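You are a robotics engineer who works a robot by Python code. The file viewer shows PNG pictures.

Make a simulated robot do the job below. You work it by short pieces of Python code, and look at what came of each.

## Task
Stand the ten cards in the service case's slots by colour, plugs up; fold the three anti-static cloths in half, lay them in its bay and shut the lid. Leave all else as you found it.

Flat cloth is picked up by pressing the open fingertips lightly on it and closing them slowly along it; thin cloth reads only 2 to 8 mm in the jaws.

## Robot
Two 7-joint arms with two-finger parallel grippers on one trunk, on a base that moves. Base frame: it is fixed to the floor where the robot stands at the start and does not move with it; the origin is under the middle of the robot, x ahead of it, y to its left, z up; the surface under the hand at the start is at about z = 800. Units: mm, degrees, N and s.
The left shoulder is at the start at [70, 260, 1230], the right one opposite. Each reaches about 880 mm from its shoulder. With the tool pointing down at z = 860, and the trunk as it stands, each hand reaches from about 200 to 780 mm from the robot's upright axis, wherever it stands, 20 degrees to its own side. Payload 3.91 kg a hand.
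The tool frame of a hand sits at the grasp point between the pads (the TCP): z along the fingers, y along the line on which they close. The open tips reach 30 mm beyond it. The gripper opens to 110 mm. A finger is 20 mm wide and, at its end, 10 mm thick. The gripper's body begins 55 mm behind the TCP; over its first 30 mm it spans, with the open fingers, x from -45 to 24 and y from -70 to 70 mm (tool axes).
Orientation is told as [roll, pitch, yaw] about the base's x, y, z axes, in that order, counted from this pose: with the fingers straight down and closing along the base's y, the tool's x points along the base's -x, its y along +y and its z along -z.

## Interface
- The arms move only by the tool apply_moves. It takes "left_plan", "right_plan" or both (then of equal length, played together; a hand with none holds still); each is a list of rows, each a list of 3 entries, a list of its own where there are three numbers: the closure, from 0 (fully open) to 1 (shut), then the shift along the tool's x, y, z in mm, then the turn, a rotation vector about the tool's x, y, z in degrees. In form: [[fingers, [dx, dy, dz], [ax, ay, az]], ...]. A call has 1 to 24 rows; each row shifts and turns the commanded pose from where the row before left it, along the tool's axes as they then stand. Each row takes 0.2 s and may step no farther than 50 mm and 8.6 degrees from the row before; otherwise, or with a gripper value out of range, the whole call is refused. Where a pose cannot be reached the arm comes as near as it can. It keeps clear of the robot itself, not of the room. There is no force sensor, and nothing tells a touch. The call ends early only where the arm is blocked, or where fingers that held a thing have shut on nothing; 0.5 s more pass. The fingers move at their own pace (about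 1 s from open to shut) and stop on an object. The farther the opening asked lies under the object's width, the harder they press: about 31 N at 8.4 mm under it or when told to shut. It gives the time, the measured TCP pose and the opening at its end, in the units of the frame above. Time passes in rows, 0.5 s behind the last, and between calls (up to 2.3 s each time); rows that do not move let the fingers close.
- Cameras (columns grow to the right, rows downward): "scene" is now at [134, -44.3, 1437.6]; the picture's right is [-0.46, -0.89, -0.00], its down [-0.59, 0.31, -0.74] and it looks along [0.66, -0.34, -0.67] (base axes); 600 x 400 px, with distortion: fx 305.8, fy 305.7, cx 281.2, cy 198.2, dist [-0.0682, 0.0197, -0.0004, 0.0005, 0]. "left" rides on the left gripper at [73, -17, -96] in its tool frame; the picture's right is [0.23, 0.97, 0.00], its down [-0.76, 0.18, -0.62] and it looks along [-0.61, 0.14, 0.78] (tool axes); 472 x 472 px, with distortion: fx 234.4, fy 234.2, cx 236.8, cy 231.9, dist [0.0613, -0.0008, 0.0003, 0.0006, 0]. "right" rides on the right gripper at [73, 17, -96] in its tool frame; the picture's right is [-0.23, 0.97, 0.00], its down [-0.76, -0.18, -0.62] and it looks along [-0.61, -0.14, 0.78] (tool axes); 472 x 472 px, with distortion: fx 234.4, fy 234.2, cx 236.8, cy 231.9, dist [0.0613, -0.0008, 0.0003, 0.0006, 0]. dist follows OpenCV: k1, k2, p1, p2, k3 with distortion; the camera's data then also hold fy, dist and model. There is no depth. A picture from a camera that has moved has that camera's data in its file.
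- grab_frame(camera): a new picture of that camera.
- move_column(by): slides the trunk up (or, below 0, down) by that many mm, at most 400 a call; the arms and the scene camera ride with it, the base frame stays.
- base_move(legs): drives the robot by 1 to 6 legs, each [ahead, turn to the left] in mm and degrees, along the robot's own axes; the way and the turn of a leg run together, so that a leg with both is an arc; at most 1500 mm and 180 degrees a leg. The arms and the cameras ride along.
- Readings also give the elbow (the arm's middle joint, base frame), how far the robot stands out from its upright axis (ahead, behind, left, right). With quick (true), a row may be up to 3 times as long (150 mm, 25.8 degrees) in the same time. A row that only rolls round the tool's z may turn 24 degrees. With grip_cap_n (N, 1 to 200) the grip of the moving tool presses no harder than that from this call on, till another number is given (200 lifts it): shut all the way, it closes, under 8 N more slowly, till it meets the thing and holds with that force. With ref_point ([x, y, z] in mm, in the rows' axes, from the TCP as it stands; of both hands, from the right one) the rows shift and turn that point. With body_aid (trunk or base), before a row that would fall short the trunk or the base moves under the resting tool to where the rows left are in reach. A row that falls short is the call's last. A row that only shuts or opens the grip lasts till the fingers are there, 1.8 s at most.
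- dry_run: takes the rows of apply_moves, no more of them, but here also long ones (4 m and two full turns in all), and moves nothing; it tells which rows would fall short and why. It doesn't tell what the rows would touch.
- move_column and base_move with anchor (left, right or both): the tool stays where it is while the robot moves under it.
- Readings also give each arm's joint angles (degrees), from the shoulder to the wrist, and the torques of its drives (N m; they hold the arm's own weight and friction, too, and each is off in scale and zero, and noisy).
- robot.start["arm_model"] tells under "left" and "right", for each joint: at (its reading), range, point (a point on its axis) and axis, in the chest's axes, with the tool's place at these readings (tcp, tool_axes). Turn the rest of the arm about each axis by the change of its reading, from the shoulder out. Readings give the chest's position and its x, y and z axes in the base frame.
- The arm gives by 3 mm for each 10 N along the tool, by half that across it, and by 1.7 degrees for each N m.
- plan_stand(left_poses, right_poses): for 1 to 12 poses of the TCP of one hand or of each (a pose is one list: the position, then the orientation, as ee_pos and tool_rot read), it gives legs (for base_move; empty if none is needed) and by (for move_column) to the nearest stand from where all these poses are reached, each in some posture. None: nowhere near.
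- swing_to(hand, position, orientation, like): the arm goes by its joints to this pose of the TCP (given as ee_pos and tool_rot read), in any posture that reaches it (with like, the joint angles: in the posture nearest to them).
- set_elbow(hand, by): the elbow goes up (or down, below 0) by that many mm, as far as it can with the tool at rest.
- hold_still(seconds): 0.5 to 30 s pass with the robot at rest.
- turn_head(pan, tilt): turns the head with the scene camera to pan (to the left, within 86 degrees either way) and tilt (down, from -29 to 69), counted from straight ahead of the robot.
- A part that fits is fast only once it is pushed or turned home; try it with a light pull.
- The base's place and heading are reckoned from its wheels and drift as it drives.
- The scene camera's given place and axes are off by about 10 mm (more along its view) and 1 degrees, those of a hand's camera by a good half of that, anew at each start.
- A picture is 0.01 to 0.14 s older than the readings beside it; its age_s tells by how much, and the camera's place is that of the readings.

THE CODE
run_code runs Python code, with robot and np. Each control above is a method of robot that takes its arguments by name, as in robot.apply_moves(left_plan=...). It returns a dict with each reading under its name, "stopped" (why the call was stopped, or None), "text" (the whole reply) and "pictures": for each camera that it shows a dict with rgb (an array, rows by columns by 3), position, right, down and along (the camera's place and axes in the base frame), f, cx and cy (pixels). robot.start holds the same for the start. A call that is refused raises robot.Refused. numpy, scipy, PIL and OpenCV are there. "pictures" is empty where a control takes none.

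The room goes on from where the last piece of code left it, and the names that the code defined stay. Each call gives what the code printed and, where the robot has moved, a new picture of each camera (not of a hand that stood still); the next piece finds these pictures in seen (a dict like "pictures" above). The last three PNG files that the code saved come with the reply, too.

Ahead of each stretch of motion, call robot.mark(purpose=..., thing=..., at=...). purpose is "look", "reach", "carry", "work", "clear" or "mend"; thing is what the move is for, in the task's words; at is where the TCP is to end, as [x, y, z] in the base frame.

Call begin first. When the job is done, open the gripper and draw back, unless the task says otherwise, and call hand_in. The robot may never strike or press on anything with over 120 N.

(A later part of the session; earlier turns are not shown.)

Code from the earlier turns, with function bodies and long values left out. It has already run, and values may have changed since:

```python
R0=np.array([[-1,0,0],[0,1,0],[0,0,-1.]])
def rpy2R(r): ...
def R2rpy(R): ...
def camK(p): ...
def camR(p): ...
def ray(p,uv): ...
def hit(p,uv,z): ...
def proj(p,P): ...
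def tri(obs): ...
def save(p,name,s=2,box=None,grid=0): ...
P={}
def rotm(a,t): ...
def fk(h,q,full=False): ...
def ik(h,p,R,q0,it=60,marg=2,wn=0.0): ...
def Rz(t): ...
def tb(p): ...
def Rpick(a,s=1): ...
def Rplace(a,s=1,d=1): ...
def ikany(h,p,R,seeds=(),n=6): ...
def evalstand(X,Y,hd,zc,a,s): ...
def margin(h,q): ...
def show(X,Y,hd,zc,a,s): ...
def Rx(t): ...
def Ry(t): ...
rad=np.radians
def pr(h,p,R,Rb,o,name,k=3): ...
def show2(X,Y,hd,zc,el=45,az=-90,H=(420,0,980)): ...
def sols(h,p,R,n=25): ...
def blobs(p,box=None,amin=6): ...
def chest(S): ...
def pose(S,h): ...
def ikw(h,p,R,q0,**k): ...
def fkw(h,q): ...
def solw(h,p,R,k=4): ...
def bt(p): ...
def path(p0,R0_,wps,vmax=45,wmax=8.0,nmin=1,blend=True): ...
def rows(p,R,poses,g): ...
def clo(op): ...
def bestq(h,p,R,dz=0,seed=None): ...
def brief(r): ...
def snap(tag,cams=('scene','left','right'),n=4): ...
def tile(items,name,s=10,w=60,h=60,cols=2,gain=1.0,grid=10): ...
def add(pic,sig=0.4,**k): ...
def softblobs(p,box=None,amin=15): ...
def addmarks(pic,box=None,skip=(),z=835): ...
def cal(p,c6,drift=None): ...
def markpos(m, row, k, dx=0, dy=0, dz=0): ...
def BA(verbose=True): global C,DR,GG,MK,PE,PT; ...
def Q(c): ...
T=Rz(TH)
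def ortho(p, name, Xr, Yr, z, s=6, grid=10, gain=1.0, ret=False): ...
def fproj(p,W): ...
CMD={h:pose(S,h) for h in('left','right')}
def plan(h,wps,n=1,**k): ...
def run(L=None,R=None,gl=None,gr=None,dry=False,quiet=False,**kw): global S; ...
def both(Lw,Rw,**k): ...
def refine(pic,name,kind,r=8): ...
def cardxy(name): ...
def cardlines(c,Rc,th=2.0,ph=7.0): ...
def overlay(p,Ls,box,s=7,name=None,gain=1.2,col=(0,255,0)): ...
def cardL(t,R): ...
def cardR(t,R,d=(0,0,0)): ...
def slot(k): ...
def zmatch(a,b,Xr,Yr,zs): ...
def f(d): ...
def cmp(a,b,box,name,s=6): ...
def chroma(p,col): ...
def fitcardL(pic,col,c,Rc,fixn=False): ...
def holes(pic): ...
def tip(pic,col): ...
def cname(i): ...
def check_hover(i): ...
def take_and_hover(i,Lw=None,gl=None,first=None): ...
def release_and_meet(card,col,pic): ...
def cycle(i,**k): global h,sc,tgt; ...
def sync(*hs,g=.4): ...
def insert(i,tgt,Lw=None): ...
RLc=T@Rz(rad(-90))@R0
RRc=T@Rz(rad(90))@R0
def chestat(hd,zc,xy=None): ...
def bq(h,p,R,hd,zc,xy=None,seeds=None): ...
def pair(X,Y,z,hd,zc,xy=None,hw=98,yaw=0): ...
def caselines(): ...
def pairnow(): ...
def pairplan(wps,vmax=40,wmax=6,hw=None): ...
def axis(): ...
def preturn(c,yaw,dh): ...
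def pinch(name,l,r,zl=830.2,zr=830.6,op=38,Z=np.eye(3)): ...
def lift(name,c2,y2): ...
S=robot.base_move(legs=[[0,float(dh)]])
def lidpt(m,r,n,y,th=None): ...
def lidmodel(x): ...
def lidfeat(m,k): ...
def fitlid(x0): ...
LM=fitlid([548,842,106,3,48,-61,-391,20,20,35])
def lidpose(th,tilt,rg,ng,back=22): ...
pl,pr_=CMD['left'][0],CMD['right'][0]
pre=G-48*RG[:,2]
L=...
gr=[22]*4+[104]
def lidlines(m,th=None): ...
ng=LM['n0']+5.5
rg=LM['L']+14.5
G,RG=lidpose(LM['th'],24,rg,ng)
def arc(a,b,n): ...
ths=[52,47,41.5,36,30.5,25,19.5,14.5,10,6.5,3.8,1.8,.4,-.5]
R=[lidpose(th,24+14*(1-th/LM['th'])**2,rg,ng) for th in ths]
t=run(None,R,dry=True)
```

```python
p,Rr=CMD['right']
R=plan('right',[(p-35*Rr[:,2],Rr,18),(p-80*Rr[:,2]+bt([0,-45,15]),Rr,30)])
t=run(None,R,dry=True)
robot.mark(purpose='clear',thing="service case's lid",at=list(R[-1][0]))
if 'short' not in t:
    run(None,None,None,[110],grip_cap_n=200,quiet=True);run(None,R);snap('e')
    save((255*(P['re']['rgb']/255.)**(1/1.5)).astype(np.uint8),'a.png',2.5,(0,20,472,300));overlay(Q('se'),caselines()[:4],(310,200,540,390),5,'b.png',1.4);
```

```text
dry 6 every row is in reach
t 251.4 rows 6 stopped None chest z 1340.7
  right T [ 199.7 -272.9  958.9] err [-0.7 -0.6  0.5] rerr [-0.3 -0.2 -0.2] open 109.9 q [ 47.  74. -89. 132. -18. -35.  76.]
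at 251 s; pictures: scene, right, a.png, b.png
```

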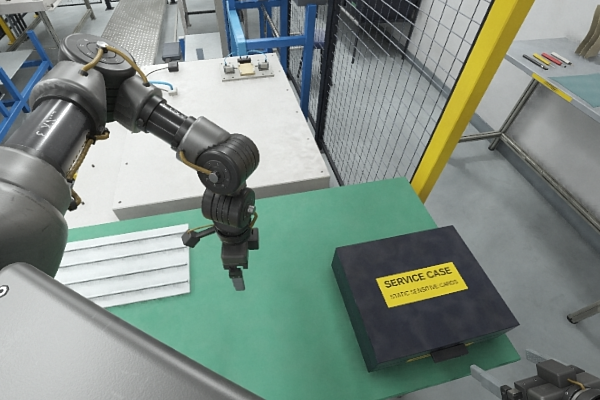

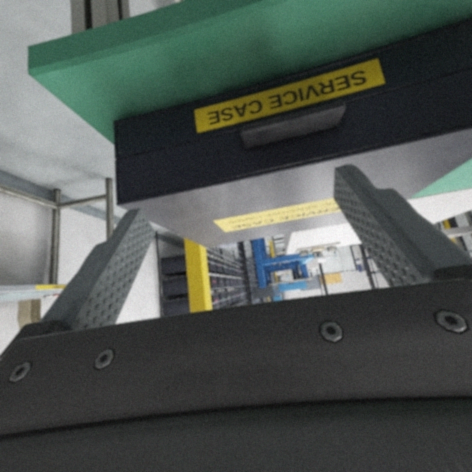

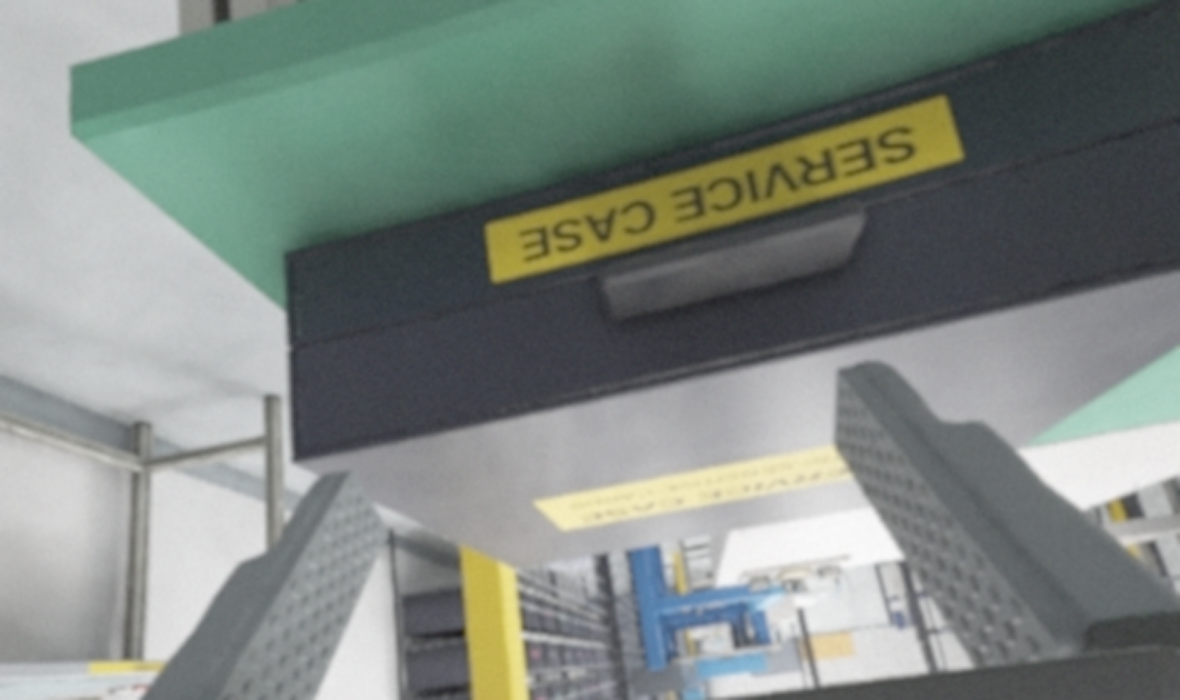

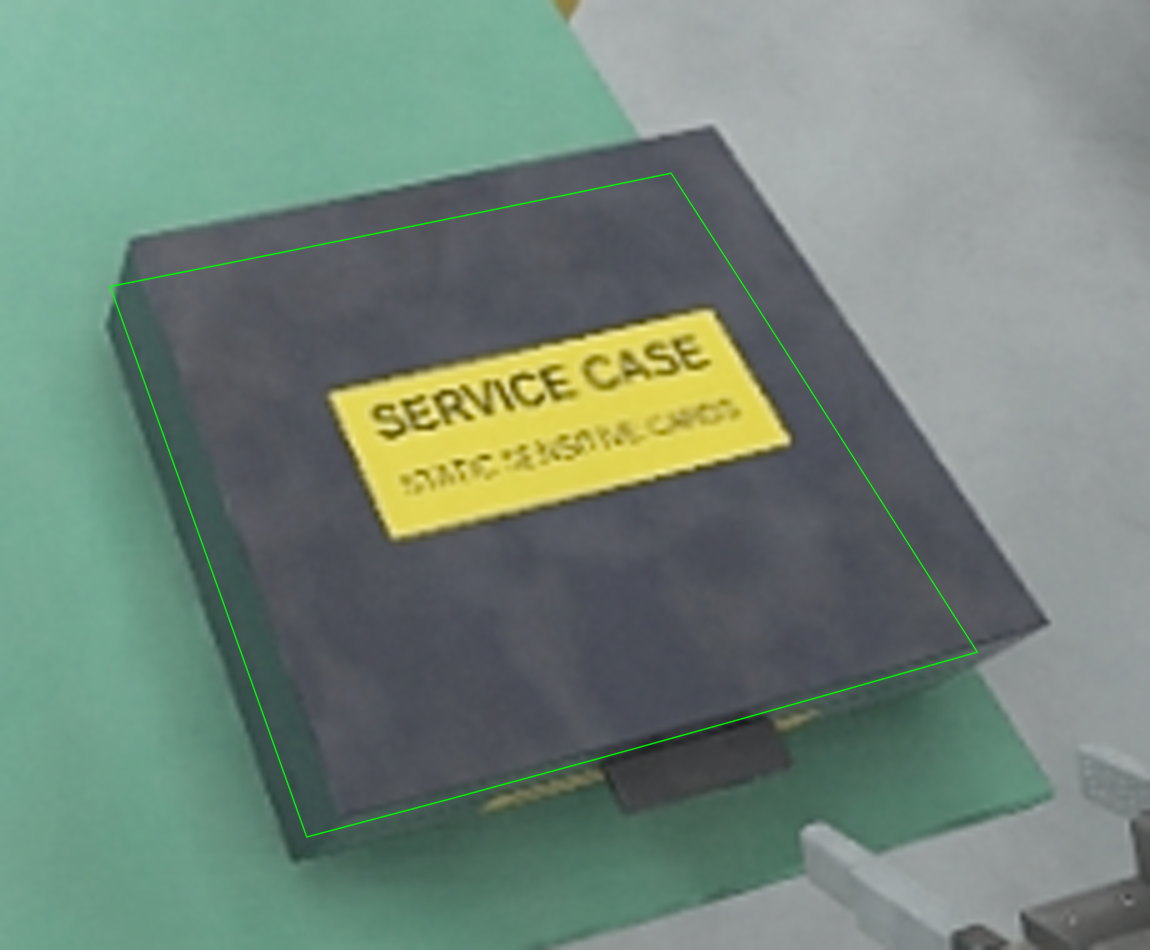

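Request:
hand_in()

```text
Handed in.
```

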